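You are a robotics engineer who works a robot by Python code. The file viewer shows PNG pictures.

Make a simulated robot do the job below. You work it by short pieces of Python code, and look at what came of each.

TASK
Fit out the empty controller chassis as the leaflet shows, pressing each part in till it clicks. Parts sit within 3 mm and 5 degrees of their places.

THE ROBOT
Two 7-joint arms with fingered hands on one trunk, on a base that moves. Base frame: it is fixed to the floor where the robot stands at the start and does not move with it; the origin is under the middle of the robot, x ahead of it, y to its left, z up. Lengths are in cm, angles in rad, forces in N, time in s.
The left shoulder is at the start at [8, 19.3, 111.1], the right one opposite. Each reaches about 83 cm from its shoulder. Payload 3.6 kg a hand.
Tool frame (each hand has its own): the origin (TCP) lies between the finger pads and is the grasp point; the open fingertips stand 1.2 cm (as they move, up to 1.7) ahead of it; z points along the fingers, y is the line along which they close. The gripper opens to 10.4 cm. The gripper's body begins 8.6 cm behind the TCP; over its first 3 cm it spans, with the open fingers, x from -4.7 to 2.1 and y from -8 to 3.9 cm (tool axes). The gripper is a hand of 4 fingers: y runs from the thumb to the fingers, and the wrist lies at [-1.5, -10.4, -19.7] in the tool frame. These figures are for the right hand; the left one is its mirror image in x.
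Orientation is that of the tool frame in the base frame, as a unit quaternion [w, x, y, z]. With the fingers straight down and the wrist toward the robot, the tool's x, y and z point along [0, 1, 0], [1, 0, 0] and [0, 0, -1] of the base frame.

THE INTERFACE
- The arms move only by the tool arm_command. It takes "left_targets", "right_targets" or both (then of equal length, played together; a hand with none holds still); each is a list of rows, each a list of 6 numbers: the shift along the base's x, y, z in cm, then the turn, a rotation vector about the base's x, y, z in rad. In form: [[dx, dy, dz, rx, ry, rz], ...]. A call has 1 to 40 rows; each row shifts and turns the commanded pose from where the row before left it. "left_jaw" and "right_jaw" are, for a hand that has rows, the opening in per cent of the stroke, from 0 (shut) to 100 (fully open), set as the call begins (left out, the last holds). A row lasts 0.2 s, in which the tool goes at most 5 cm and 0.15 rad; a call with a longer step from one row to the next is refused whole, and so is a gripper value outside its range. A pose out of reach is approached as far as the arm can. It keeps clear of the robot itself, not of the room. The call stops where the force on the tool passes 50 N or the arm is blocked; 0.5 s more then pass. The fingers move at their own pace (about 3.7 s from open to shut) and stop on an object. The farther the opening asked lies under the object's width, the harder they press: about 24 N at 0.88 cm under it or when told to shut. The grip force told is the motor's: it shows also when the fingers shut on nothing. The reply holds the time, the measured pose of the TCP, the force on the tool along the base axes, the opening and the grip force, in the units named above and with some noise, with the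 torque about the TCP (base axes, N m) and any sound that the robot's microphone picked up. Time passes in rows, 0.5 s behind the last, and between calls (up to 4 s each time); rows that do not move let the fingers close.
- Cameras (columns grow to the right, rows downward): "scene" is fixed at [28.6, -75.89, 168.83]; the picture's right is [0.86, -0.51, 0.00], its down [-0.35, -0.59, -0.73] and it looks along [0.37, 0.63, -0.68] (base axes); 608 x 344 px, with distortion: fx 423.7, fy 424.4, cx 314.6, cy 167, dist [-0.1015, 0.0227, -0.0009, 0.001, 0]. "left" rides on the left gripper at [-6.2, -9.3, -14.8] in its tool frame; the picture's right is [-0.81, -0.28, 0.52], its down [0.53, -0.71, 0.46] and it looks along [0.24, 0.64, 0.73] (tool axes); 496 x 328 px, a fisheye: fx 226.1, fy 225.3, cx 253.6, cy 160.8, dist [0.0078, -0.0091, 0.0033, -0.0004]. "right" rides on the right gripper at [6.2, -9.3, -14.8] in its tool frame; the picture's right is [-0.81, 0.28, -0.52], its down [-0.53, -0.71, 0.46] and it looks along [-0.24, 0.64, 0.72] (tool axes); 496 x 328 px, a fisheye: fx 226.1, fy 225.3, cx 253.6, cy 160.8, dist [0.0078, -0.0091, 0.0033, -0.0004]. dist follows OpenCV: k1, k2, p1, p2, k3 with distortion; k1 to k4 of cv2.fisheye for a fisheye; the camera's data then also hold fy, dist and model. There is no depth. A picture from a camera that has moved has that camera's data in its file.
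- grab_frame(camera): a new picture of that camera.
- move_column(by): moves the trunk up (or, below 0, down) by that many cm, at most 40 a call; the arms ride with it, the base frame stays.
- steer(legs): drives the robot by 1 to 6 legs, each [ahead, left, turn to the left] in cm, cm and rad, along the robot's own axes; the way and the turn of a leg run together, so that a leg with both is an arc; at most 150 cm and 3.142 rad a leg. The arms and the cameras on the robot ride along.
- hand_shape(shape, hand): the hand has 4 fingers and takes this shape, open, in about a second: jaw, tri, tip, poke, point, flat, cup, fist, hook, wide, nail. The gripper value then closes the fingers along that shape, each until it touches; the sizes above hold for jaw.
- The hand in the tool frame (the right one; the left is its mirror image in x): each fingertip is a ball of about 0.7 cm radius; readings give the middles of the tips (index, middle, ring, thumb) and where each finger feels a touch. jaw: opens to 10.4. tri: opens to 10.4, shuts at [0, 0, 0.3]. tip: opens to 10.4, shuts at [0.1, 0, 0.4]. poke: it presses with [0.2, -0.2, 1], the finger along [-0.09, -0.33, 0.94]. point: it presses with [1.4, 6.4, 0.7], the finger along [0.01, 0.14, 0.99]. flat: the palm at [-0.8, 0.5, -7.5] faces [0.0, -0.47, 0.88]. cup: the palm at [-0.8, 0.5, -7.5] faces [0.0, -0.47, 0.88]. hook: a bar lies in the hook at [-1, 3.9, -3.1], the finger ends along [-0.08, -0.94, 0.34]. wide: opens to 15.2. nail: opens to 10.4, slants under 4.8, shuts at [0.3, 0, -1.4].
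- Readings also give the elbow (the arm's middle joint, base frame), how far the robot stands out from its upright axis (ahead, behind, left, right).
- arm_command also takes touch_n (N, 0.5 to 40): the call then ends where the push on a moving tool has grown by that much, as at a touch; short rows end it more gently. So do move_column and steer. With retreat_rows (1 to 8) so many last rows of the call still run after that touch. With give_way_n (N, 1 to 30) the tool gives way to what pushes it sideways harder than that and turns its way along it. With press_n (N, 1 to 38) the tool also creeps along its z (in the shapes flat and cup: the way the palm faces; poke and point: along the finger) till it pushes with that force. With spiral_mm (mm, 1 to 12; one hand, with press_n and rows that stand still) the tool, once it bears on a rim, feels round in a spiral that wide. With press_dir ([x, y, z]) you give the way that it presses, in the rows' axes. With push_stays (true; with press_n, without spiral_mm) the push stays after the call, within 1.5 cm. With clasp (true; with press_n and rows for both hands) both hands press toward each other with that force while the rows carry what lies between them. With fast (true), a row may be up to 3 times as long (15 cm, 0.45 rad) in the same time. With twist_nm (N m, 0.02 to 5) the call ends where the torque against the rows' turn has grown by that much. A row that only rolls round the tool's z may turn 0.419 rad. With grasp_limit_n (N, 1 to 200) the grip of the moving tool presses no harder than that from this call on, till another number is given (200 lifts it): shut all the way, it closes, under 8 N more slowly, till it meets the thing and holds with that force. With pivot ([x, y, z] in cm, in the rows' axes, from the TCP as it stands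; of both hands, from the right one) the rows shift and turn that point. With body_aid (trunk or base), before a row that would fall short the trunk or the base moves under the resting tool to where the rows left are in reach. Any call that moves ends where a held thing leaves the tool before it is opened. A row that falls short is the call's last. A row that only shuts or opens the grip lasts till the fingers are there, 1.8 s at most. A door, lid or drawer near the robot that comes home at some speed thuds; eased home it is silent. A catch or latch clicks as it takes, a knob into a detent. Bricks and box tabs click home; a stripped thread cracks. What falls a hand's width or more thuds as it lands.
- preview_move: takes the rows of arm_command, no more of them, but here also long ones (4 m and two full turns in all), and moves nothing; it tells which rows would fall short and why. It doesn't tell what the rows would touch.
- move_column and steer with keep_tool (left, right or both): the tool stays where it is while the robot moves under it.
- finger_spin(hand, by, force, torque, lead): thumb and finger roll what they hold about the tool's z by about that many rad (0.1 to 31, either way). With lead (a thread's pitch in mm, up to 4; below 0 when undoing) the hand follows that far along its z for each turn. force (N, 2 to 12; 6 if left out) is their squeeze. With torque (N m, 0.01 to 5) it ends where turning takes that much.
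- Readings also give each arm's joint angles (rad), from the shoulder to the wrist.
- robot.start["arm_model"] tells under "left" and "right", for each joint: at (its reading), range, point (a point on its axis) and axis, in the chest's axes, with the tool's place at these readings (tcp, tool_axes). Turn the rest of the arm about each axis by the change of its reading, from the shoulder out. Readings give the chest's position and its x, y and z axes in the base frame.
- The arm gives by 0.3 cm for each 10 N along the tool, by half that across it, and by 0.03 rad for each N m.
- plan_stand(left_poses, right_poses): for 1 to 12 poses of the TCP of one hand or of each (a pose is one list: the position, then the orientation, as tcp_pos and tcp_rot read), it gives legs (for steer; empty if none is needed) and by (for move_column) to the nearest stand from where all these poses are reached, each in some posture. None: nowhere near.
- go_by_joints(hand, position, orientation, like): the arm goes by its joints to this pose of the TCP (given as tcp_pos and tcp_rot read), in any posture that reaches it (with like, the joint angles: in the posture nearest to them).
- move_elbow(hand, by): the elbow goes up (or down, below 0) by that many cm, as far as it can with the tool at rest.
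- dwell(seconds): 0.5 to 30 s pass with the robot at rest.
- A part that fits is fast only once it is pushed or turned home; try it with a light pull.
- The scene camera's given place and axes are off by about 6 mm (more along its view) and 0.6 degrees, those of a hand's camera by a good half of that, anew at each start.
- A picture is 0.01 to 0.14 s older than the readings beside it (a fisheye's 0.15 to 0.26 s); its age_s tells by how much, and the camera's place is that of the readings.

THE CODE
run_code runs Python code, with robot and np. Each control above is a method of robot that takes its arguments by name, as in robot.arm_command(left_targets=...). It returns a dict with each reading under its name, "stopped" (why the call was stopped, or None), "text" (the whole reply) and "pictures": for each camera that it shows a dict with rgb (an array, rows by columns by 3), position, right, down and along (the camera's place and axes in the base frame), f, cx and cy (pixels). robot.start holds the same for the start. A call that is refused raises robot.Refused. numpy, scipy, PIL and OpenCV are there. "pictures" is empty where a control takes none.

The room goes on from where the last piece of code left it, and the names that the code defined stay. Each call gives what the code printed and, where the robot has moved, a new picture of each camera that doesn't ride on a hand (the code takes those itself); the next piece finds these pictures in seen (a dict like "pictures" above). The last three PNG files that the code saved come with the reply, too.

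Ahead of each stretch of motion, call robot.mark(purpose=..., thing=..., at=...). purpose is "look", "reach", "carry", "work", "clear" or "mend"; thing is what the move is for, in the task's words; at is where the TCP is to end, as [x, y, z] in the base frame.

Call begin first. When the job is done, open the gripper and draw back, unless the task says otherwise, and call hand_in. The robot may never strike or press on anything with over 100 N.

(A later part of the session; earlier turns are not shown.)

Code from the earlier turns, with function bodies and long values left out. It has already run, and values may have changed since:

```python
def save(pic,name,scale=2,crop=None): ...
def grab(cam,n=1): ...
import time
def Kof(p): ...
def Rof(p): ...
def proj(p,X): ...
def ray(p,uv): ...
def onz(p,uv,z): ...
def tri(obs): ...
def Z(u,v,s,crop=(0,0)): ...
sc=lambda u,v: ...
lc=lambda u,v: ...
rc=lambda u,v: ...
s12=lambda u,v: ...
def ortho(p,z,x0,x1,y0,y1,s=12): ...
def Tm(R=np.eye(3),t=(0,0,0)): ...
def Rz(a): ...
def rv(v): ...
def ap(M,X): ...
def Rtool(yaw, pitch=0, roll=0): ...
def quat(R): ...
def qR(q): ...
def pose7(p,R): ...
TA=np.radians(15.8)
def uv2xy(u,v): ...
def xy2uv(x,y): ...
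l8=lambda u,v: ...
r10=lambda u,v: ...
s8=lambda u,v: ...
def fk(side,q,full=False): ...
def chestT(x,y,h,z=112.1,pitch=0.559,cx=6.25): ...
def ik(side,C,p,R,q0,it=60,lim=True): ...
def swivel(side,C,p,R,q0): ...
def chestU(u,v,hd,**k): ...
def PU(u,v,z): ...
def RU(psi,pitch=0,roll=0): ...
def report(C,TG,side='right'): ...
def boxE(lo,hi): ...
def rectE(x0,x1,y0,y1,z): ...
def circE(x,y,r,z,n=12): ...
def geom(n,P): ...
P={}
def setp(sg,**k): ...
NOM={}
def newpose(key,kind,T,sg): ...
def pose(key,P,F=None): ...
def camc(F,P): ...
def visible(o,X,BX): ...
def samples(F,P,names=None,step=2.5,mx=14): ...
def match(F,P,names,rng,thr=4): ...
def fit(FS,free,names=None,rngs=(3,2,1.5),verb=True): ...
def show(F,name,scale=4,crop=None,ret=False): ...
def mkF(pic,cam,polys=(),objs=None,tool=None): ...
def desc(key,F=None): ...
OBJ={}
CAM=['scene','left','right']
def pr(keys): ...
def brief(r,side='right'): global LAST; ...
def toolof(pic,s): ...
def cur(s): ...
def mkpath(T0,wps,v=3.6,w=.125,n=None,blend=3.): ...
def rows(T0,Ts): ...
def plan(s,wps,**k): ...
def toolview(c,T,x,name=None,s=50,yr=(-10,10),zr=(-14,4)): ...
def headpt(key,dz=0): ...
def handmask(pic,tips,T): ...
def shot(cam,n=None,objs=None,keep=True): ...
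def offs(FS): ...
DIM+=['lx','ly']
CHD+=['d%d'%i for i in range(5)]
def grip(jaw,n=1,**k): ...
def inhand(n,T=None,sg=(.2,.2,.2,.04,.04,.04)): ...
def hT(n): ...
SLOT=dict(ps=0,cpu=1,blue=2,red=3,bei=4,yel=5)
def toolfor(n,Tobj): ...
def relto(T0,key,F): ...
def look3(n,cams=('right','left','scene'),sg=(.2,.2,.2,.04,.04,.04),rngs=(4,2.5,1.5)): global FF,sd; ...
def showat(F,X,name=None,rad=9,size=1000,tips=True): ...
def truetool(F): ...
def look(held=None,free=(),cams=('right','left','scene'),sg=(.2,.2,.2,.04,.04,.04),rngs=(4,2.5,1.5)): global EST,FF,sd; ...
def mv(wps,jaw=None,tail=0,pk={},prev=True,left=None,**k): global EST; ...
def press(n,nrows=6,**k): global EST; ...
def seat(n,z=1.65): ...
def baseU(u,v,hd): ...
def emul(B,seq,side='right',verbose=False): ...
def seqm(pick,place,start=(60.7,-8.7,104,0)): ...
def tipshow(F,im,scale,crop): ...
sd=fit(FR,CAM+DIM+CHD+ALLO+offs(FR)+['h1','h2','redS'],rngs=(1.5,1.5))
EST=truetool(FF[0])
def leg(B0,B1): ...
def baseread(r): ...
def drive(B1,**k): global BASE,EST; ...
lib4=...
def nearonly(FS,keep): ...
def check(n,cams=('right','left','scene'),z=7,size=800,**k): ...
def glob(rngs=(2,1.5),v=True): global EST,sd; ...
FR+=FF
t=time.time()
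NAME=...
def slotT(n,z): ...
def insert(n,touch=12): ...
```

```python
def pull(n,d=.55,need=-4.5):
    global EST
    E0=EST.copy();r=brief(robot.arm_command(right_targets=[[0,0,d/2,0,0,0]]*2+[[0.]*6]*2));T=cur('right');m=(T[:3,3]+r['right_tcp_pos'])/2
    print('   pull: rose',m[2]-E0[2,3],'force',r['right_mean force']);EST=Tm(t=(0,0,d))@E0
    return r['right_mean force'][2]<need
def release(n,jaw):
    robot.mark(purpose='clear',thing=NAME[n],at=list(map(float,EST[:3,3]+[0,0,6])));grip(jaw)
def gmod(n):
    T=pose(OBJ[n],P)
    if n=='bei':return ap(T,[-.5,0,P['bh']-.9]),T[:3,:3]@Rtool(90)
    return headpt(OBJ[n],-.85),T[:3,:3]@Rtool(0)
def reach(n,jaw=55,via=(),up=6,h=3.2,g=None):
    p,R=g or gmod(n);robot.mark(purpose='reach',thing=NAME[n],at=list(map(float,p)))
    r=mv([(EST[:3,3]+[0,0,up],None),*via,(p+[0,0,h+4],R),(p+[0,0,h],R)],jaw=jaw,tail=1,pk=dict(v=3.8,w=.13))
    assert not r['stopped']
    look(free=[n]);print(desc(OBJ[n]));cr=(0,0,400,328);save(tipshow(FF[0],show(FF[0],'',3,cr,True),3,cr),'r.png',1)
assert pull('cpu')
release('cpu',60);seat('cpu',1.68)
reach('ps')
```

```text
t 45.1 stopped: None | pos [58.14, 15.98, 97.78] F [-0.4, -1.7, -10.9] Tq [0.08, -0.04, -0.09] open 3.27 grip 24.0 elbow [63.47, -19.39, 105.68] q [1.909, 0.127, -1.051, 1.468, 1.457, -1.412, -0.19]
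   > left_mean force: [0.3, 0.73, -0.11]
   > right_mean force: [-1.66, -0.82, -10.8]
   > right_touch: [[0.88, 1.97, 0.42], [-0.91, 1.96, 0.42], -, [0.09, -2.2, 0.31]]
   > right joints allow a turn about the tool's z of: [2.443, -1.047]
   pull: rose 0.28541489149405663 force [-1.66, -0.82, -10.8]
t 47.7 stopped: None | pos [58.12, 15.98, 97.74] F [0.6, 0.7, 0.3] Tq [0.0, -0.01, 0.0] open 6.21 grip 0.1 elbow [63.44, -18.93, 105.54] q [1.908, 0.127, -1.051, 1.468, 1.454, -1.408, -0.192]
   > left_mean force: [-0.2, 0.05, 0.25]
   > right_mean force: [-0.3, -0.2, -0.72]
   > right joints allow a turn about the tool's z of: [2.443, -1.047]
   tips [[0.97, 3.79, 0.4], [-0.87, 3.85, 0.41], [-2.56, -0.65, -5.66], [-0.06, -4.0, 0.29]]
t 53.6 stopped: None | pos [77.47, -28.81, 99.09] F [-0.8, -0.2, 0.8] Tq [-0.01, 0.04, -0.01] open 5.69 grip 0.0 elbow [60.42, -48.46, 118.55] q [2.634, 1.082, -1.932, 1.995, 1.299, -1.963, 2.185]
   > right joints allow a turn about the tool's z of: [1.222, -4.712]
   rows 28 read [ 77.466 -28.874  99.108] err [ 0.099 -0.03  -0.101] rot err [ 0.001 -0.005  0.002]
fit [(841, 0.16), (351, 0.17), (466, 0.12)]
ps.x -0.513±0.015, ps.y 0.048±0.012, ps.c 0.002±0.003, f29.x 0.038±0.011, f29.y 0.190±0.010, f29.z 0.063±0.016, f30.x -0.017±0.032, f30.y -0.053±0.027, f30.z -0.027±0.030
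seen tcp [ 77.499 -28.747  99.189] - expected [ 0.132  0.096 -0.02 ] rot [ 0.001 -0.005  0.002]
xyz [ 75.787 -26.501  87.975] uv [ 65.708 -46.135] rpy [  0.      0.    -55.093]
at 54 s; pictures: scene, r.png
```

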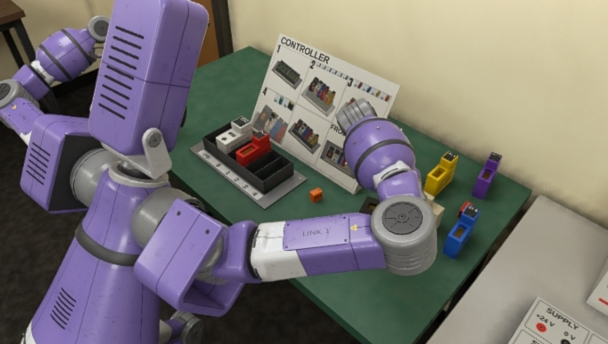

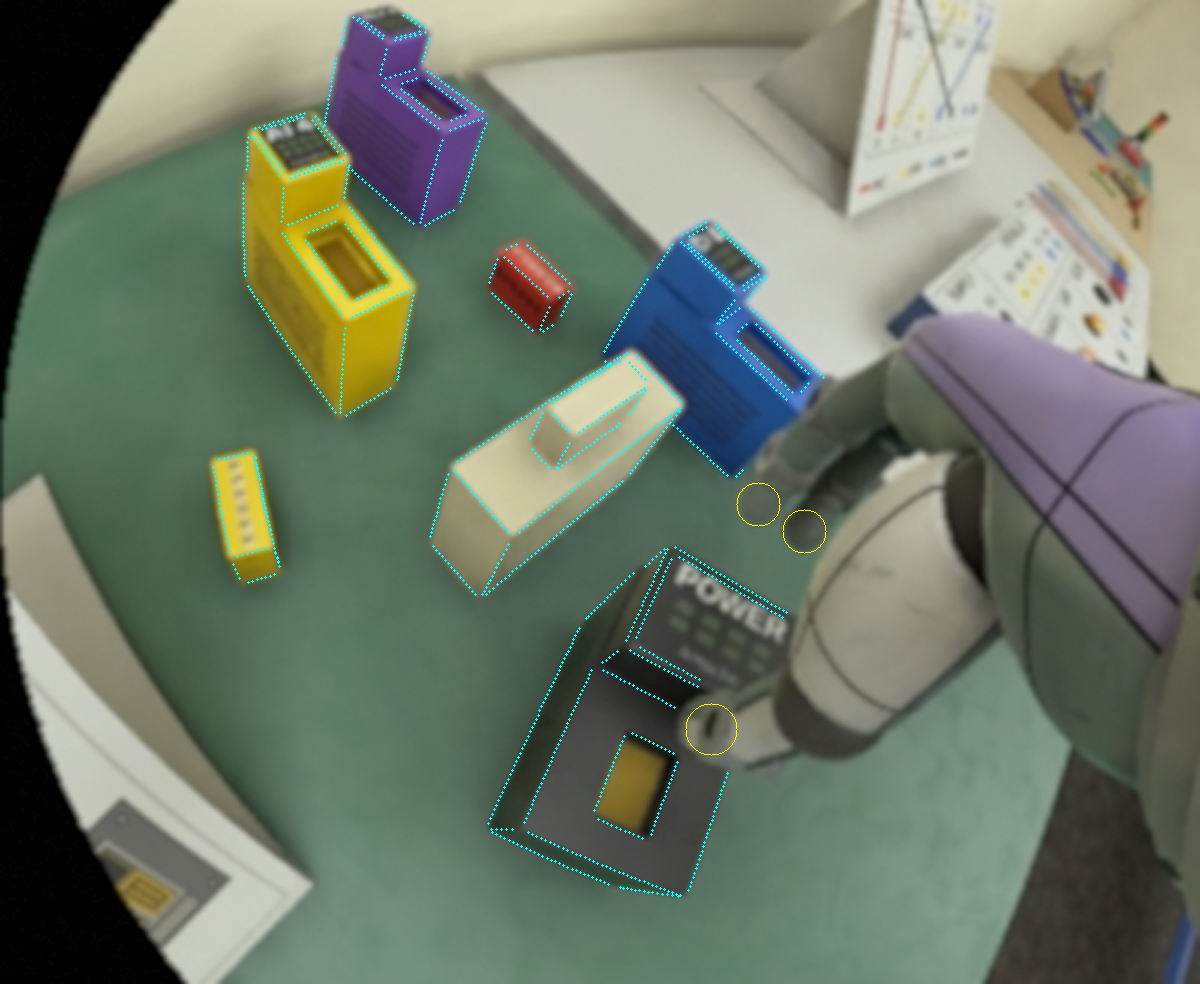

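```python
FR+=FF[:1];glob(v=False)
def handspheres(tips):
    S=[([-1.5,-10.4,-19.7],6.2),([-1.5,-7.3,-15.5],4.2),([-1.5,-5.3,-12.8],3.8),([6.2,-9.3,-14.8],2.4),([6.5,-10.3,-16],2.4),([3.5,-9,-15],2.2),([0,-3,-8],1.9),([0,-3.3,-5.5],1.8)]
    for x in(-3,-1.3,.5):S+=[([x,-2,-10.5],2),([x,.5,-9],1.8),([x,2.6,-7.7],1.5)]
    tips=np.array(tips)
    for i in range(4):S+=[(tips[i],.7)]
    for i in range(3):
        if tips[i][2]>-2:S+=[(tips[i]+[0,.7,-1.3],.8),(tips[i]*[1,.6,1]+[0,2.6,-3.3],.9)]
        else:S+=[([tips[i][0],3,-2.3],.85),([tips[i][0],.3,-2.8],.8)]
    S+=[([.2,min(tips[3][1]*.62-1.6,-1.8),-1.6],.9)]
    return np.array([s[0] for s in S],float),np.array([s[1] for s in S])
def clearance(Ts,held=None,skip=(),tips=None):
    C,r=handspheres(LAST['right_fingertips'] if tips is None else tips);nh=len(r)
    if held:
        E=geom(held,P)[0];X=ap(hT(held),np.concatenate([E[:,0]*(1-f)+E[:,1]*f for f in np.linspace(0,1,5)]));C=np.r_[C,X];r=np.r_[r,np.zeros(len(X))]
    W=np.array([ap(T,C) for T in Ts]);out={}
    for n,k in OBJ.items():
        if n==held or n in skip or NOM[k][0]=='h':continue
        X=ap(np.linalg.inv(pose(k,P)),W);B=list(geom(n,P)[1])
        if n=='leaf':B+=[np.array([(69.9,-35.2,0),(88.8,8,.3)])]
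        d=np.min([np.linalg.norm(np.maximum(0,np.maximum(lo-X,X-hi)),axis=2) for lo,hi in B],0)-r;i,j=np.unravel_index(d.argmin(),d.shape);out[n]=(round(float(d.min()),1),int(i),int(j) if j<nh else 'held')
    d=103.5-(W@Rz(TA)[:,0])-r;out['wall']=(round(float(d.min()),1),)
    return dict(sorted(out.items(),key=lambda kv:kv[1][0])[:5])
def take(n,g=None,**k):
    p,R=g or gmod(n);T=pose(OBJ[n],P);print('corr',p-EST[:3,3])
    r=mv([(p+[0,0,2],R),(p,R)],pk=dict(v=1.2,blend=.5),touch_n=5)
    assert not r['stopped']
    grip(0,**k);inhand(n,np.linalg.inv(EST)@T)
    key=look(n,cams=('right',));print(relto(T,key,FF[0])[1])
def carry(n,via,zh=11.5):
    robot.mark(purpose='carry',thing=NAME[n],at=list(map(float,toolfor(n,slotT(n,1.65))[0])))
    w=[*via,toolfor(n,slotT(n,zh+3)),toolfor(n,slotT(n,zh))];pk=dict(v=3.6,w=.125)
    c=clearance(mkpath(EST,w,**pk),n);print(c);assert list(c.values())[0][0]>.3
    r=mv(w,pk=pk,tail=1);assert not r['stopped']
    check(n,rngs=(5,3,2,1.5))
take('ps')
carry('ps',[(EST[:3,3]+[0,0,3],None),(PU(64,-42,106),RU(-45)),(PU(61,-22,111.5),RU(-15))],zh=11.2)
```

```text
fit [(810, 0.11), (777, 0.11), (569, 0.15), (584, 0.11), (395, 0.15), (554, 0.12), (411, 0.08), (458, 0.08), (674, 0.11), (780, 0.13), (477, 0.11), (337, 0.19), (626, 0.12), (843, 0.12)]
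corr [-0.158 -0.008 -3.172]
t 55.5 stopped: None | pos [77.32, -28.91, 95.92] F [0.3, 0.3, -0.8] Tq [-0.02, 0.02, -0.03] open 5.69 grip 0.1 elbow [60.59, -48.38, 117.5] q [2.566, 1.089, -1.948, 2.012, 1.26, -1.923, 2.22]
   > right joints allow a turn about the tool's z of: [1.047, -4.712]
   rows 5 read [ 77.353 -28.98   95.959] err [ 0.013 -0.136 -0.051] rot err [-0.002  0.007  0.   ]
t 57.2 stopped: None | pos [77.31, -28.91, 95.88] F [-0.2, -0.3, 0.0] Tq [0.0, 0.0, -0.04] open 3.05 grip 24.0 elbow [60.67, -48.28, 117.09] q [2.564, 1.089, -1.948, 2.012, 1.258, -1.922, 2.222]
   > left_mean force: [-0.21, 0.16, 0.21]
   > right_mean force: [0.07, -0.18, 0.16]
   > right_touch: [[0.89, 1.9, 0.43], [-0.88, 1.88, 0.4], -, [-0.07, -1.95, 0.23]]
   > right joints allow a turn about the tool's z of: [1.047, -4.712]
   tips [[0.92, 2.33, 0.37], [-0.85, 2.3, 0.38], [-2.5, -0.61, -6.14], [-0.03, -2.5, 0.33]]
fit [(846, 0.15)]
h13.x -0.124±0.017, h13.y -0.008±0.018, h13.z 0.162±0.039, h13.a 0.004±0.002, h13.b 0.001±0.003, h13.c 0.005±0.002, f31.x 0.014±0.010, f31.y 0.186±0.008, f31.z -0.078±0.013
seen tcp [ 77.398 -28.862  95.886] - expected [ 0.058 -0.018 -0.124] rot [-0.002  0.006 -0.   ]
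rel xyz [-0.089 -0.021  0.043] rpy [-0.111  0.16   0.258]
{'cpu': (0.9, 20, 'held'), 'bei': (3.5, 0, 'held'), 'red': (4.2, 15, 'held'), 'ch': (6.1, 20, 'held'), 'leaf': (6.4, 0, 'held')}
t 61.8 stopped: None | pos [56.88, 21.25, 107.17] F [0.1, 0.3, -2.6] Tq [0.02, -0.08, 0.0] open 2.9 grip 23.8 elbow [54.58, -10.56, 124.79] q [2.606, -0.232, -1.59, 1.23, 1.403, -1.635, 1.602]
   > right_touch: [[0.93, 1.84, 0.38], [-0.84, 1.89, 0.42], -, [0.06, -2.09, 0.32]]
   > right joints allow a turn about the tool's z of: [0.349, -2.269]
   rows 22 read [ 56.969  21.36  107.25 ] err [-0.073 -0.059  0.198] rot err [ 0.007  0.    -0.001]
fit [(464, 0.17), (378, 0.2), (415, 0.11)]
h14.x 0.038±0.018, h14.y 0.051±0.021, h14.z 0.092±0.031, h14.a -0.000±0.003, h14.b -0.020±0.003, h14.c -0.013±0.003, f32.x -0.111±0.017, f32.y -0.087±0.013, f32.z 0.092±0.024, f33.x 0.018±0.030, f33.y -0.069±0.024, f33.z -0.112±0.029
seen tcp [ 56.948  21.382 107.421] - expected [-0.094 -0.036  0.37 ] rot [ 0.007  0.    -0.001]
rel xyz [-0.05   0.1   11.658] rpy [ 0.387 -1.232 -0.835]
at 62 s; pictures: scene, right.png, left.png, scene.png
```

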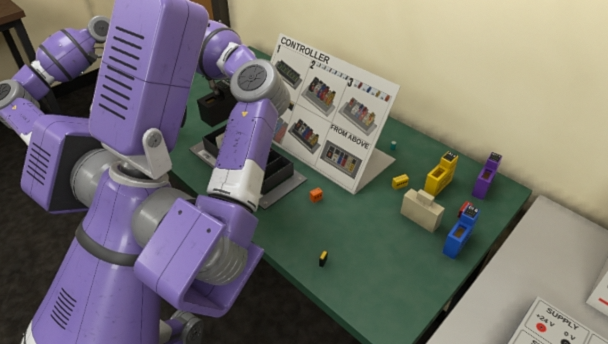

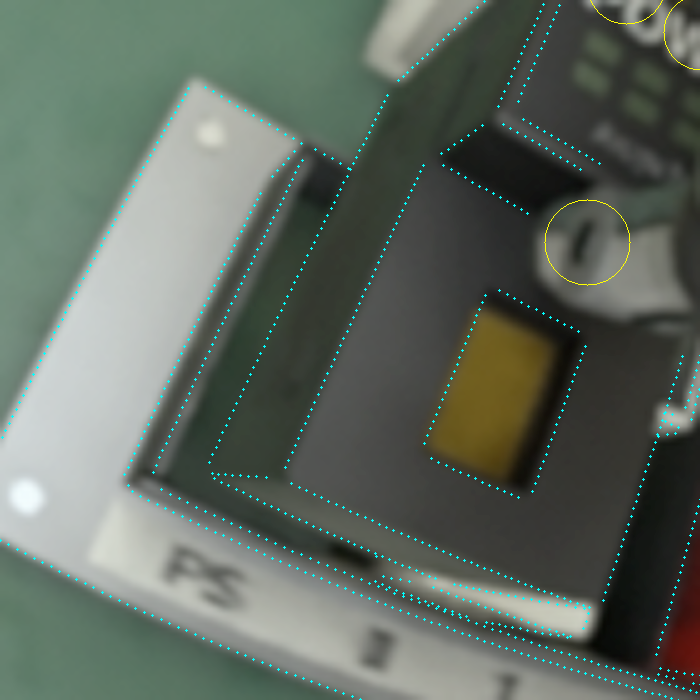

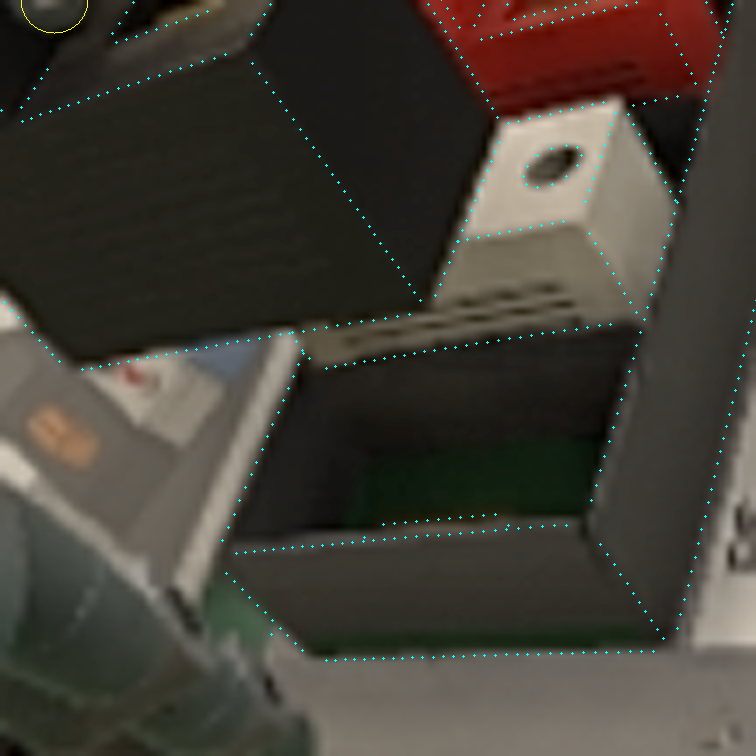

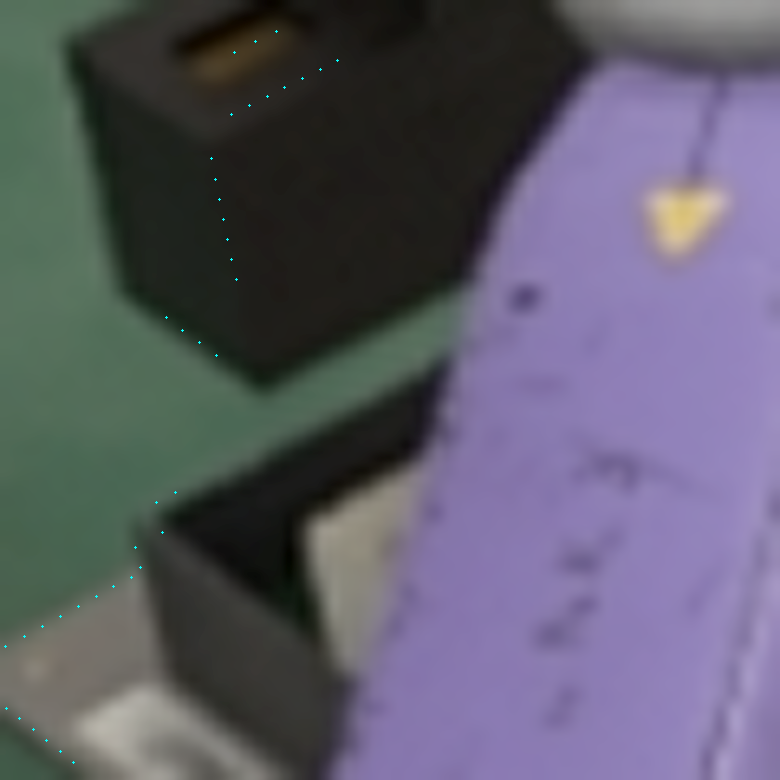

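```python
def insert(n,touch=12):
    robot.mark(purpose='work',thing=NAME[n],at=list(map(float,toolfor(n,slotT(n,1.65))[0])))
    z=relto(slotT(n,0),OBJ[n],FF[0])[0][2,3]
    r=mv([toolfor(n,slotT(n,max(5.5,z-1.5))),toolfor(n,slotT(n,.5))],pk=dict(v=.48,blend=.2),touch_n=touch)
    check(n,size=600);return r
r=insert('ps')
```

```text
t 67.1 stopped: stopped in row 24 (right hand): the force on the tool changed by as much as was asked; the commanded pose now lies on the row's line, as far along as the tool got | pos [57.15, 21.48, 97.63] F [-0.3, -0.3, -0.1] Tq [0.05, -0.09, 0.03] open 2.89 grip 23.8 elbow [57.07, -10.32, 117.83] q [2.36, -0.215, -1.607, 1.337, 1.189, -1.628, 1.689]
   > right_touch: [[0.79, 1.74, 0.4], [-0.93, 1.77, 0.4], -, [-0.01, -2.09, 0.38]]
   > right joints allow a turn about the tool's z of: [0.349, -2.269]
   > heard: snap
   > stopped in row 24 (right hand): the force on the tool changed by as much as was asked; the commanded pose now lies on the row's line, as far along as the tool got
   rows 25 read [57.129 21.438 97.583] err [-0.03   0.001  1.382] rot err [-0.003  0.001 -0.003]
fit [(536, 0.18), (367, 0.15), (429, 0.11)]
h15.x -0.117±0.046, h15.y -0.117±0.044, h15.z -0.136±0.037, h15.a -0.012±0.006, h15.b 0.016±0.007, h15.c 0.014±0.003, f34.x 0.067±0.010, f34.y 0.050±0.010, f34.z -0.078±0.015, f35.x -0.001±0.031, f35.y 0.014±0.026, f35.z -0.095±0.030
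seen tcp [57.174 21.447 97.458] - expected [ 0.046  0.008 -0.125] rot [ 0.  0. -0.]
rel xyz [-0.111 -0.123  1.626] rpy [-0.835  1.014  0.589]
at 67 s; pictures: scene, right.png, left.png, scene.png
```

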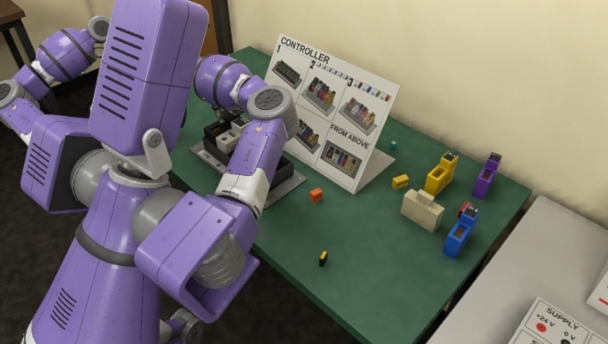

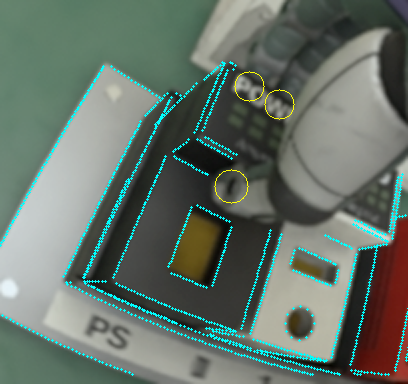

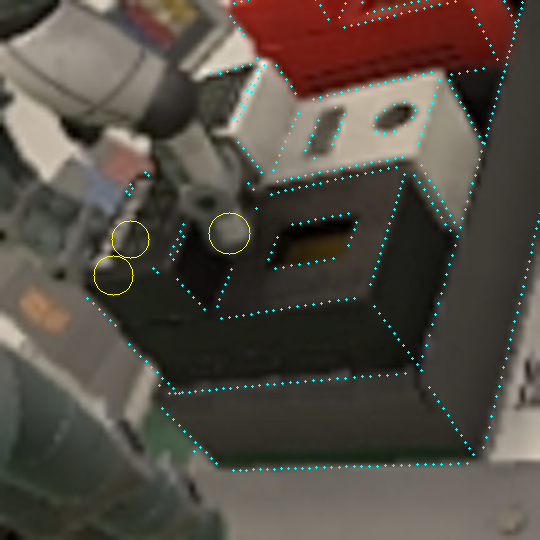

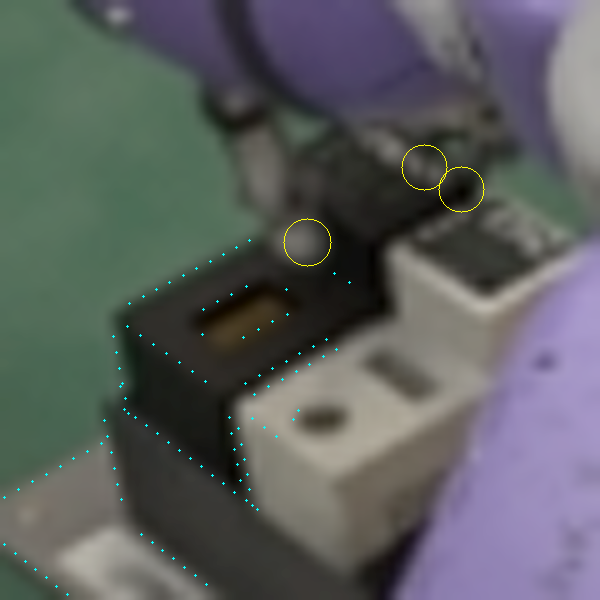

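```python
def reach(n,jaw=55,via=(),up=6,h=3.2,g=None,h2=4,minc=.3):
    p,R=g or gmod(n);robot.mark(purpose='reach',thing=NAME[n],at=list(map(float,p)))
    w=[(EST[:3,3]+[0,0,up],None),*via,(p+[0,0,h+h2],R),(p+[0,0,h],R)];pk=dict(v=3.8,w=.13)
    c=clearance(mkpath(EST,w,**pk)[2:]);print(c);assert list(c.values())[0][0]>minc
    r=mv(w,jaw=jaw,tail=1,pk=pk)
    assert not r['stopped']
    look(free=[n]);print(desc(OBJ[n]));cr=(0,0,400,328);save(tipshow(FF[0],show(FF[0],'',3,cr,True),3,cr),'r.png',1)
assert pull('ps',.4,-5)
release('ps',55);seat('ps',1.66)
reach('blue')
```

```text
t 68.0 stopped: None | pos [57.19, 21.41, 97.69] F [-0.6, -0.9, -9.4] Tq [0.05, -0.12, 0.02] open 2.86 grip 24.1 elbow [57.22, -10.13, 117.57] q [2.361, -0.216, -1.606, 1.335, 1.19, -1.63, 1.688]
   > left_mean force: [-0.19, -0.39, 0.02]
   > right_mean force: [-0.39, -0.46, -9.01]
   > right_touch: [[0.82, 1.79, 0.45], [-0.99, 1.83, 0.35], -, [-0.03, -2.06, 0.34]]
   > right joints allow a turn about the tool's z of: [0.349, -2.269]
   pull: rose 0.24690535796146662 force [-0.39, -0.46, -9.01]
t 70.2 stopped: None | pos [57.19, 21.42, 97.66] F [0.1, 0.3, -0.4] Tq [0.04, 0.02, -0.04] open 5.74 grip 0.0 elbow [56.96, -10.33, 117.68] q [2.358, -0.216, -1.606, 1.335, 1.189, -1.63, 1.688]
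   > left_mean force: [-0.21, -0.06, 0.12]
   > right_mean force: [-0.25, -0.4, -0.95]
   > right joints allow a turn about the tool's z of: [0.349, -2.269]
   tips [[0.89, 3.48, 0.38], [-0.9, 3.45, 0.4], [-2.48, -0.78, -5.59], [0.0, -3.67, 0.23]]
{'leaf': (1.6, 11, 21), 'blue': (1.8, 20, 18), 'red': (4.3, 3, 20), 'cpu': (4.4, 1, 20), 'ps': (4.5, 0, 20)}
t 75.4 stopped: None | pos [91.6, -39.0, 99.4] F [0.3, 1.1, -0.3] Tq [0.0, 0.01, -0.01] open 5.78 grip 0.1 elbow [56.08, -54.46, 112.61] q [2.297, 1.37, -1.508, 1.403, 1.489, -1.154, 0.122]
   > right joints allow a turn about the tool's z of: [2.269, -1.047]
   rows 24 read [ 91.521 -38.906  99.445] err [-0.12  -0.016  0.236] rot err [ 0.001 -0.003  0.008]
fit [(740, 0.15), (447, 0.16), (380, 0.12)]
blue.x -0.009±0.014, blue.y 0.454±0.012, blue.c 0.002±0.003, f36.x 0.338±0.009, f36.y -0.158±0.009, f36.z -0.047±0.016, f37.x -0.038±0.032, f37.y -0.034±0.025, f37.z -0.048±0.028
seen tcp [ 91.781 -38.971  99.443] - expected [ 0.14  -0.08   0.234] rot [ 0.001 -0.003  0.008]
xyz [ 89.02  -39.928  87.981] uv [ 74.785 -62.658] rpy [ 0.     0.    20.892]
at 75 s; pictures: scene, r.png
```

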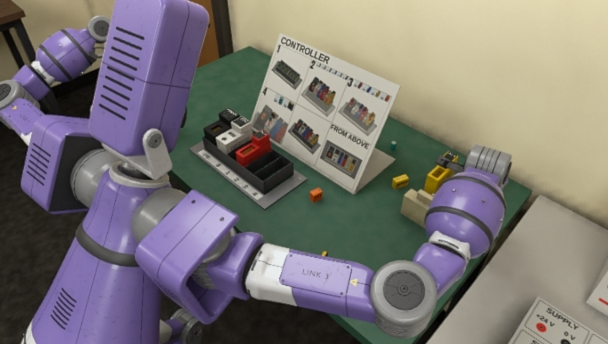

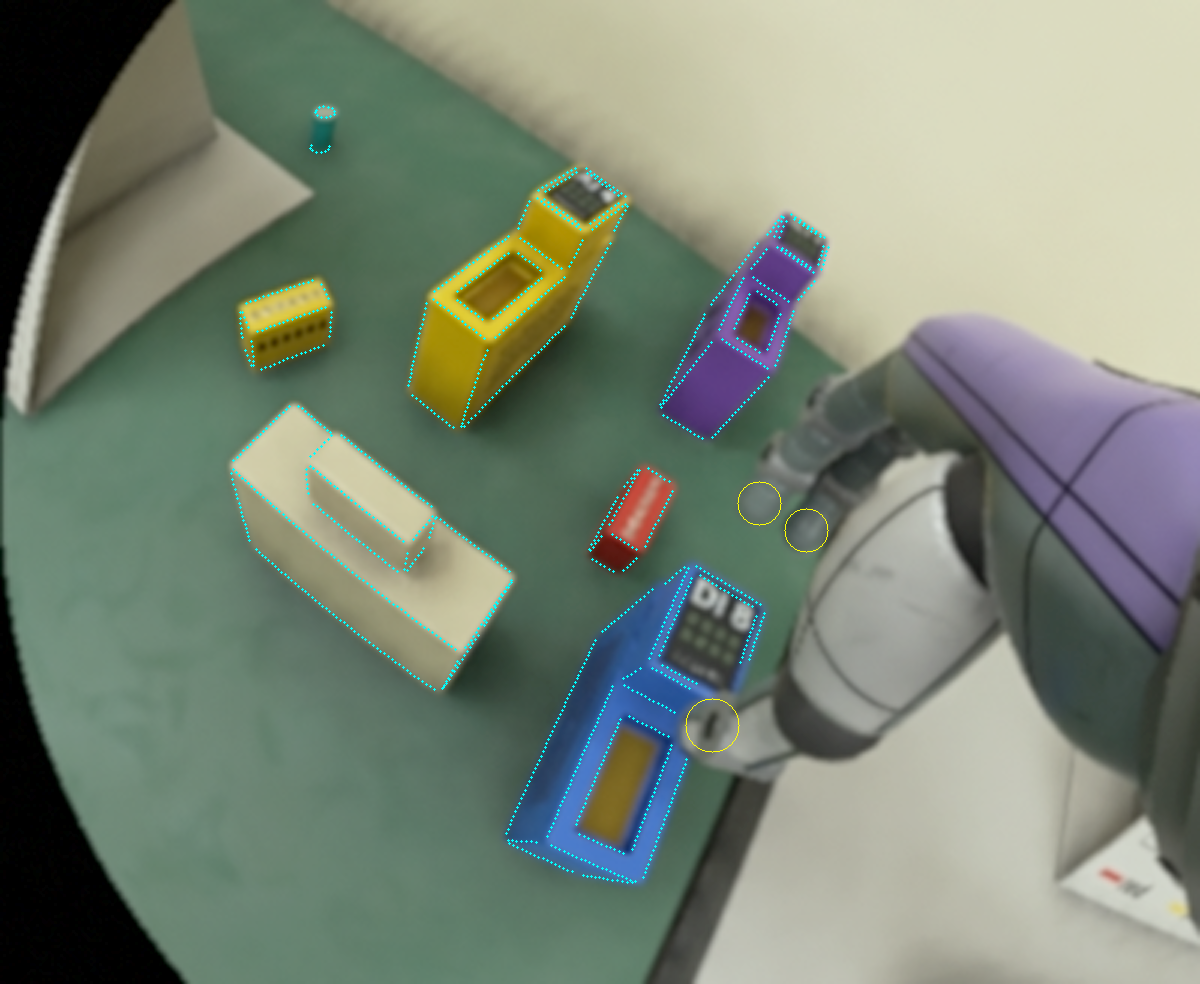

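```python
FR+=FF[:1];glob(v=False);pr(CAM);pr(offs(FR))
take('blue')
carry('blue',[(EST[:3,3]+[0,0,4],None),(PU(68,-60,107),RU(4)),(PU(61,-32,111.5),RU(1))],zh=11.2)
```

```text
fit [(811, 0.12), (778, 0.11), (568, 0.15), (584, 0.11), (395, 0.15), (556, 0.13), (411, 0.09), (457, 0.08), (675, 0.11), (780, 0.13), (477, 0.11), (337, 0.19), (629, 0.12), (843, 0.14), (742, 0.13)]
scene.x -0.380±0.109, scene.y 0.284±0.137, scene.z 0.457±0.116, scene.a -0.008±0.001, scene.b -0.000±0.001, scene.c 0.015±0.001, left.x 0.227±0.072, left.y 0.476±0.064, left.z 0.125±0.087, left.a -0.004±0.001, left.b -0.004±0.001, left.c 0.005±0.001, right.x 0.015±0.063, right.y -0.006±0.059, right.z -0.354±0.079, right.a 0.000±0.001, right.b -0.003±0.000, right.c 0.001±0.001
f1.x -0.020±0.025, f1.y -0.086±0.021, f1.z 0.035±0.028, f2.x 0.071±0.053, f2.y -0.036±0.058, f2.z 0.085±0.052, f3.x 0.069±0.027, f3.y -0.104±0.023, f3.z -0.012±0.028, f4.x 0.003±0.034, f4.y 0.094±0.031, f4.z -0.124±0.037, f18.x 0.008±0.034, f18.y -0.122±0.031, f18.z -0.716±0.037, f22.x 0.024±0.039, f22.y 0.060±0.039, f22.z -0.101±0.029, f25.x -0.030±0.057, f25.y -0.061±0.056, f25.z 0.105±0.038, f26.x 0.005±0.045, f26.y -0.076±0.045, f26.z -0.066±0.043, f29.x -0.018±0.048, f29.y 0.103±0.049, f29.z 0.058±0.029, f36.x 0.277±0.037, f36.y -0.096±0.038, f36.z -0.089±0.029
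corr [-0.177  0.035 -3.375]
t 77.2 stopped: None | pos [91.51, -38.76, 96.01] F [-0.7, -0.3, -0.5] Tq [-0.02, 0.0, 0.05] open 5.78 grip 0.1 elbow [55.99, -54.73, 112.01] q [2.222, 1.386, -1.527, 1.429, 1.484, -1.068, 0.15]
   > right joints allow a turn about the tool's z of: [2.269, -1.047]
   rows 5 read [ 91.448 -38.798  95.961] err [-0.095  0.075 -0.065] rot err [ 0.004  0.005 -0.005]
t 78.9 stopped: None | pos [91.51, -38.76, 96.03] F [-0.5, 0.9, -0.3] Tq [0.04, 0.02, -0.04] open 2.86 grip 23.8 elbow [55.62, -54.64, 111.82] q [2.222, 1.388, -1.527, 1.429, 1.484, -1.068, 0.15]
   > left_mean force: [0.05, 0.07, -0.05]
   > right_mean force: [-0.06, 0.14, 0.16]
   > right_touch: [[0.96, 1.76, 0.42], [-0.84, 1.83, 0.42], -, [-0.02, -2.19, 0.31]]
   > right joints allow a turn about the tool's z of: [2.269, -1.047]
   tips [[1.05, 2.08, 0.46], [-0.91, 2.19, 0.38], [-2.5, -0.65, -6.08], [0.02, -2.61, 0.24]]
fit [(751, 0.13)]
h17.x -0.204±0.019, h17.y -0.170±0.020, h17.z 0.151±0.054, h17.a -0.005±0.003, h17.b -0.004±0.003, h17.c 0.007±0.003, f38.x 0.111±0.008, f38.y 0.073±0.008, f38.z -0.021±0.013
seen tcp [ 91.488 -38.769  95.912] - expected [-0.055  0.105 -0.114] rot [ 0.005  0.005 -0.005]
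rel xyz [-0.241  0.016  0.044] rpy [ 0.11  -0.057  0.09 ]
{'red': (1.0, 22, 'held'), 'cpu': (1.0, 22, 'held'), 'bei': (3.3, 3, 'held'), 'rp': (3.3, 0, 'held'), 'ps': (5.7, 22, 'held')}
t 83.9 stopped: None | pos [59.87, 11.86, 107.1] F [-0.4, 0.3, -1.3] Tq [-0.01, -0.02, 0.0] open 2.84 grip 23.3 elbow [60.79, -19.24, 124.19] q [2.566, 0.101, -1.532, 1.665, 1.375, -1.71, 1.686]
   > right_touch: [[0.86, 1.84, 0.42], [-0.76, 1.85, 0.35], -, [0.14, -2.1, 0.34]]
   > right joints allow a turn about the tool's z of: [1.222, -2.793]
   rows 24 read [ 59.9    11.88  107.031] err [ 0.008 -0.118 -0.033] rot err [-0.011 -0.001  0.004]
fit [(689, 0.13), (470, 0.17), (411, 0.11)]
h18.x -0.016±0.023, h18.y 0.066±0.020, h18.z -0.048±0.042, h18.a -0.003±0.003, h18.b -0.002±0.004, h18.c -0.008±0.002, f39.x -0.075±0.009, f39.y -0.064±0.009, f39.z 0.425±0.028, f40.x -0.050±0.030, f40.y -0.040±0.024, f40.z -0.073±0.028
seen tcp [ 59.856  11.836 107.388] - expected [-0.036 -0.162  0.324] rot [-0.011 -0.001  0.004]
rel xyz [-0.114 -0.175 11.484] rpy [-0.788 -0.003 -0.258]
at 84 s; pictures: scene, right.png, left.png, scene.png
```

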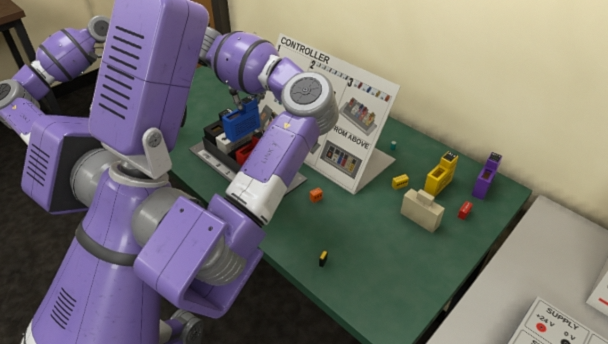

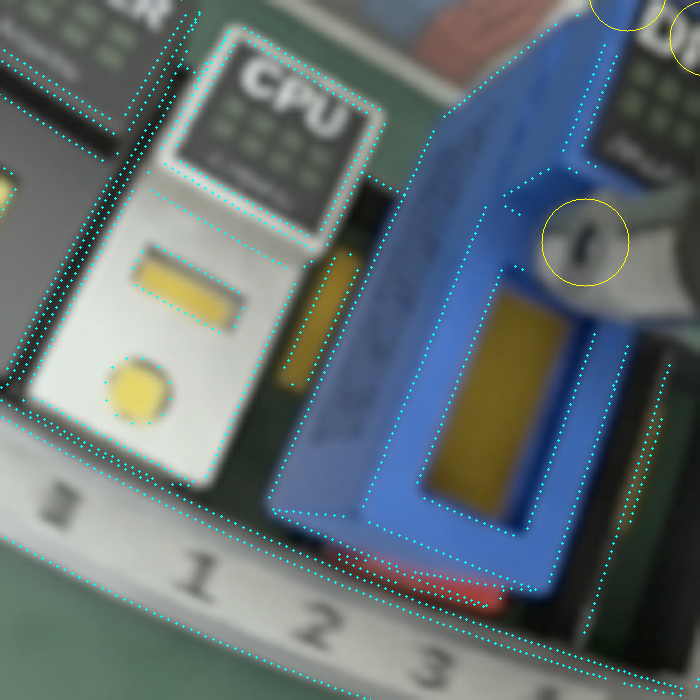

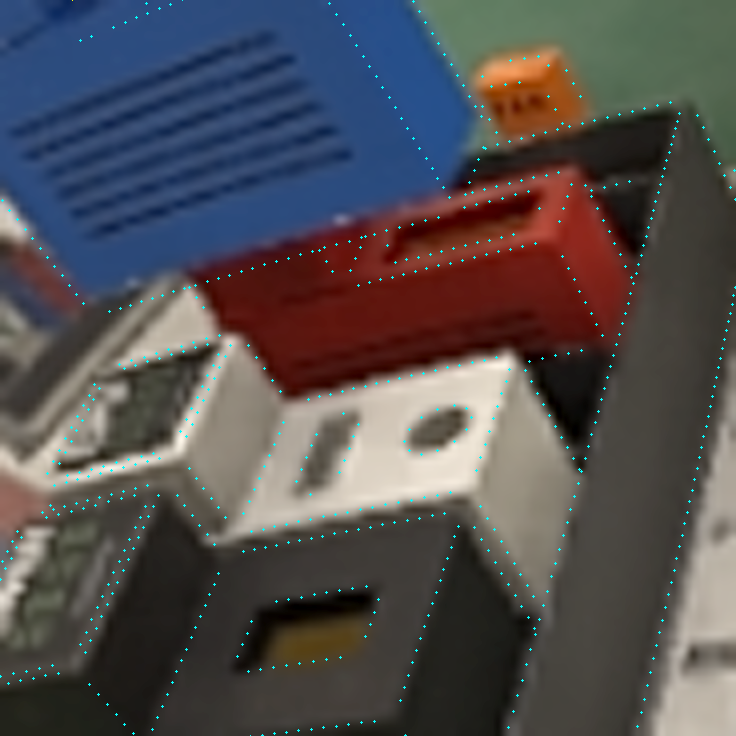

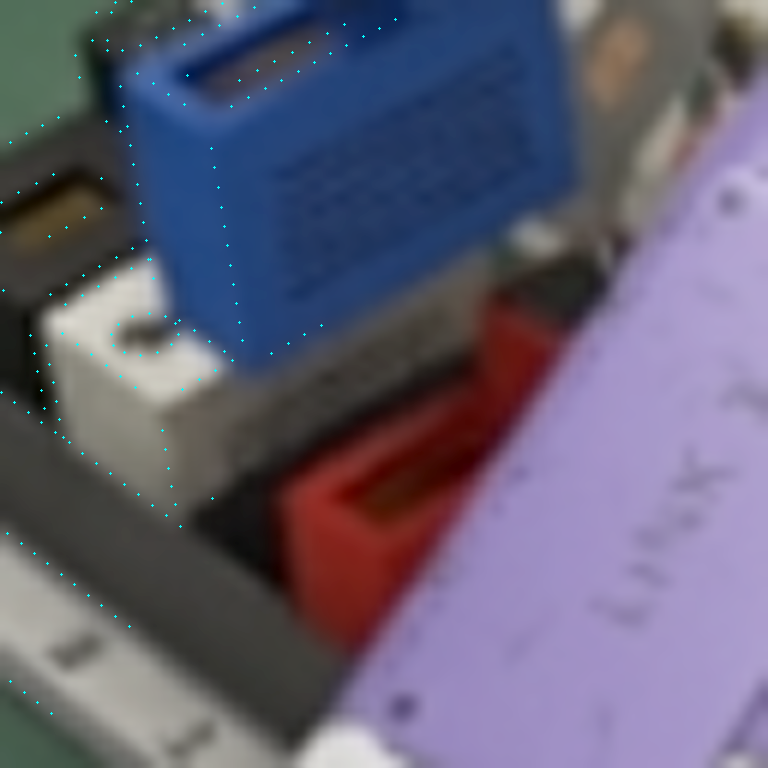

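```python
EST=Tm(t=(0,0.05,-.3))@EST
r=mv([toolfor('blue',slotT('blue',10.4)),toolfor('blue',slotT('blue',6.0))],pk=dict(v=1,blend=.3),tail=1)
check('blue',size=700)
```

```text
t 85.8 stopped: None | pos [59.98, 11.99, 101.97] F [-0.6, -0.4, -1.0] Tq [-0.02, -0.03, 0.0] open 2.84 grip 23.9 elbow [62.24, -19.34, 121.56] q [2.473, 0.117, -1.585, 1.747, 1.286, -1.662, 1.772]
   > right_touch: [[0.88, 1.79, 0.31], [-0.81, 1.78, 0.37], -, [0.08, -2.1, 0.28]]
   > right joints allow a turn about the tool's z of: [1.396, -2.967]
   rows 8 read [ 59.898  11.99  101.968] err [-0.044  0.045  0.062] rot err [ 0.006  0.004 -0.004]
fit [(713, 0.15), (455, 0.15), (429, 0.11)]
h19.x 0.018±0.022, h19.y -0.005±0.038, h19.z 0.073±0.035, h19.a -0.004±0.005, h19.b -0.004±0.004, h19.c -0.002±0.003, f41.x 0.059±0.007, f41.y -0.102±0.006, f41.z -0.100±0.016, f42.x -0.020±0.031, f42.y -0.057±0.024, f42.z -0.026±0.028
seen tcp [ 59.875  11.888 101.867] - expected [-0.067 -0.057 -0.039] rot [ 0.006  0.004 -0.004]
rel xyz [-0.079  0.026  6.04 ] rpy [ 0.168 -0.135 -0.334]
at 86 s; pictures: scene, right.png, left.png, scene.png
```

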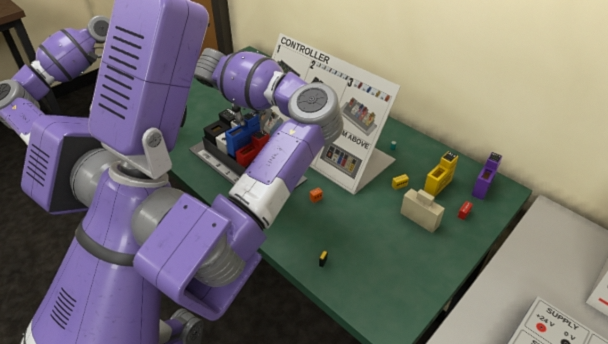

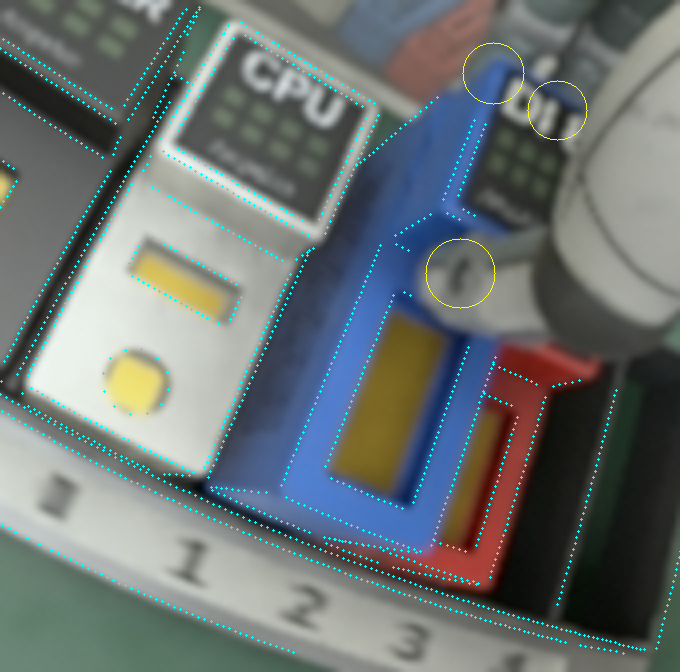

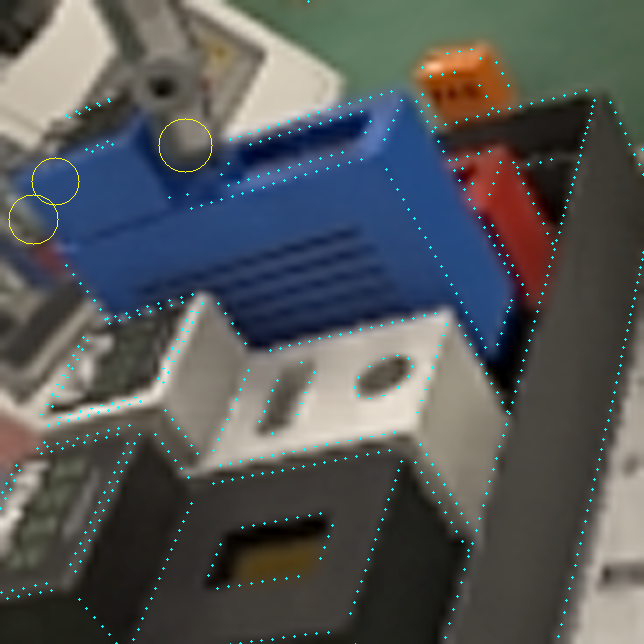

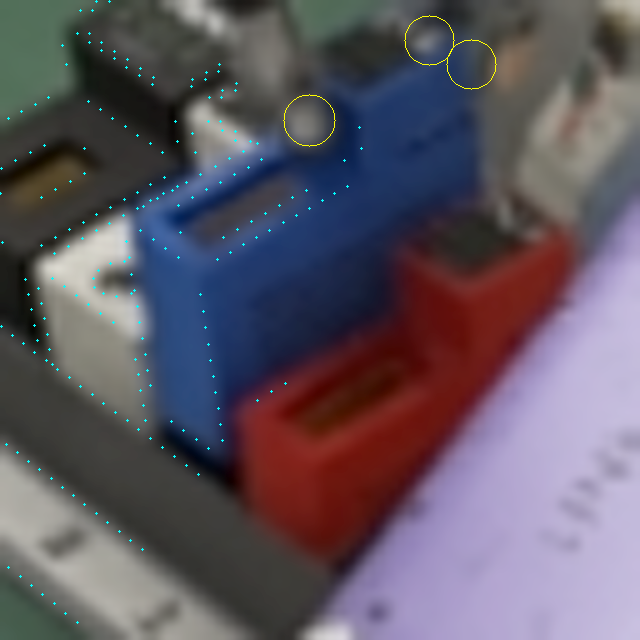

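```python
def snapped(r): return 'snap' in r['text'] or 'click' in r['text']
def gmod(n):
    T=pose(OBJ[n],P)
    if n=='bei':return ap(T,[-.72,0,P['bh']-.85]),T[:3,:3]@Rtool(90)
    return headpt(OBJ[n],-.85),T[:3,:3]@Rtool(0)
FR+=FF[:2]
r=insert('blue');assert snapped(r)
assert pull('blue',.38,-3.5)
release('blue',55);seat('blue',1.66)
reach('bei',jaw=33,via=[(PU(62,-38,104),None)])
```

```text
t 89.0 stopped: stopped in row 14 (right hand): the force on the tool changed by as much as was asked; the commanded pose now lies on the row's line, as far along as the tool got | pos [60.07, 11.86, 97.58] F [0.4, -0.3, 1.4] Tq [0.04, 0.03, -0.02] open 2.85 grip 24.1 elbow [62.32, -18.73, 119.43] q [2.414, 0.119, -1.649, 1.787, 1.215, -1.613, 1.824]
   > right_touch: [[0.85, 1.73, 0.42], [-0.79, 1.65, 0.44], -, [0.11, -2.15, 0.28]]
   > right joints allow a turn about the tool's z of: [1.396, -3.142]
   > heard: snap
   > stopped in row 14 (right hand): the force on the tool changed by as much as was asked; the commanded pose now lies on the row's line, as far along as the tool got
   rows 14 read [59.984 11.926 97.625] err [ 0.02  -0.002  1.306] rot err [ 0.003 -0.003  0.002]
fit [(766, 0.21), (468, 0.15), (424, 0.09)]
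h20.x 0.032±0.040, h20.y 0.031±0.056, h20.z 0.068±0.036, h20.a 0.006±0.007, h20.b -0.009±0.006, h20.c 0.009±0.004, f43.x 0.046±0.006, f43.y -0.026±0.004, f43.z -0.207±0.011, f44.x 0.008±0.031, f44.y -0.027±0.025, f44.z -0.074±0.028
seen tcp [59.945 11.967 97.464] - expected [-0.04   0.04  -0.162] rot [ 0.  0. -0.]
rel xyz [0.049 0.082 1.703] rpy [ 0.432 -0.725  0.649]
t 89.9 stopped: None | pos [60.05, 11.89, 97.62] F [1.9, 2.8, -7.3] Tq [0.01, -0.02, -0.04] open 2.78 grip 24.4 elbow [62.46, -19.04, 119.49] q [2.416, 0.119, -1.648, 1.789, 1.216, -1.616, 1.826]
   > left_mean force: [0.26, -0.2, -0.42]
   > right_mean force: [0.53, 1.9, -6.41]
   > right_touch: [[0.84, 1.85, 0.41], [-0.84, 1.77, 0.31], -, [0.09, -1.98, 0.3]]
   > right joints allow a turn about the tool's z of: [1.396, -3.142]
   pull: rose 0.23939787748368246 force [0.53, 1.9, -6.41]
t 92.5 stopped: None | pos [60.05, 11.91, 97.6] F [0.0, -1.1, -0.1] Tq [-0.01, 0.0, 0.0] open 5.77 grip 0.1 elbow [62.35, -19.0, 119.57] q [2.412, 0.117, -1.648, 1.787, 1.215, -1.616, 1.824]
   > left_mean force: [0.05, -0.09, -0.02]
   > right_mean force: [0.38, 0.23, -0.77]
   > right joints allow a turn about the tool's z of: [1.396, -3.142]
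   tips [[0.86, 3.65, 0.37], [-0.83, 3.6, 0.46], [-2.45, -0.64, -5.59], [-0.01, -3.74, 0.34]]
{'bei': (2.8, 15, 18), 'red': (4.4, 0, 18), 'blue': (4.5, 0, 20), 'cpu': (5.7, 0, 17), 'yel': (5.7, 15, 17)}
t 96.5 stopped: None | pos [86.03, -28.8, 99.19] F [-0.5, -1.0, 0.2] Tq [0.0, -0.03, -0.01] open 3.52 grip 0.1 elbow [56.84, -53.59, 113.5] q [2.375, 1.325, -1.604, 1.78, 1.292, -1.237, 0.651]
   > right joints allow a turn about the tool's z of: [2.443, -1.92]
   rows 19 read [ 86.015 -28.727  99.182] err [0.12  0.028 0.048] rot err [-0.004  0.004 -0.004]
fit [(335, 0.15), (528, 0.15), (429, 0.1)]
bei.x -0.558±0.016, bei.y -0.222±0.022, bei.c 0.010±0.005, f45.x 0.069±0.028, f45.y 0.041±0.010, f45.z 0.240±0.031, f46.x -0.012±0.031, f46.y -0.057±0.025, f46.z -0.016±0.027
seen tcp [ 86.069 -28.613  99.414] - expected [0.174 0.142 0.28 ] rot [-0.004  0.004 -0.004]
xyz [ 86.07  -29.437  88.004] uv [ 74.803 -51.76 ] rpy [  0.      0.    -73.032]
at 97 s; pictures: scene, left.png, scene.png, r.png
```

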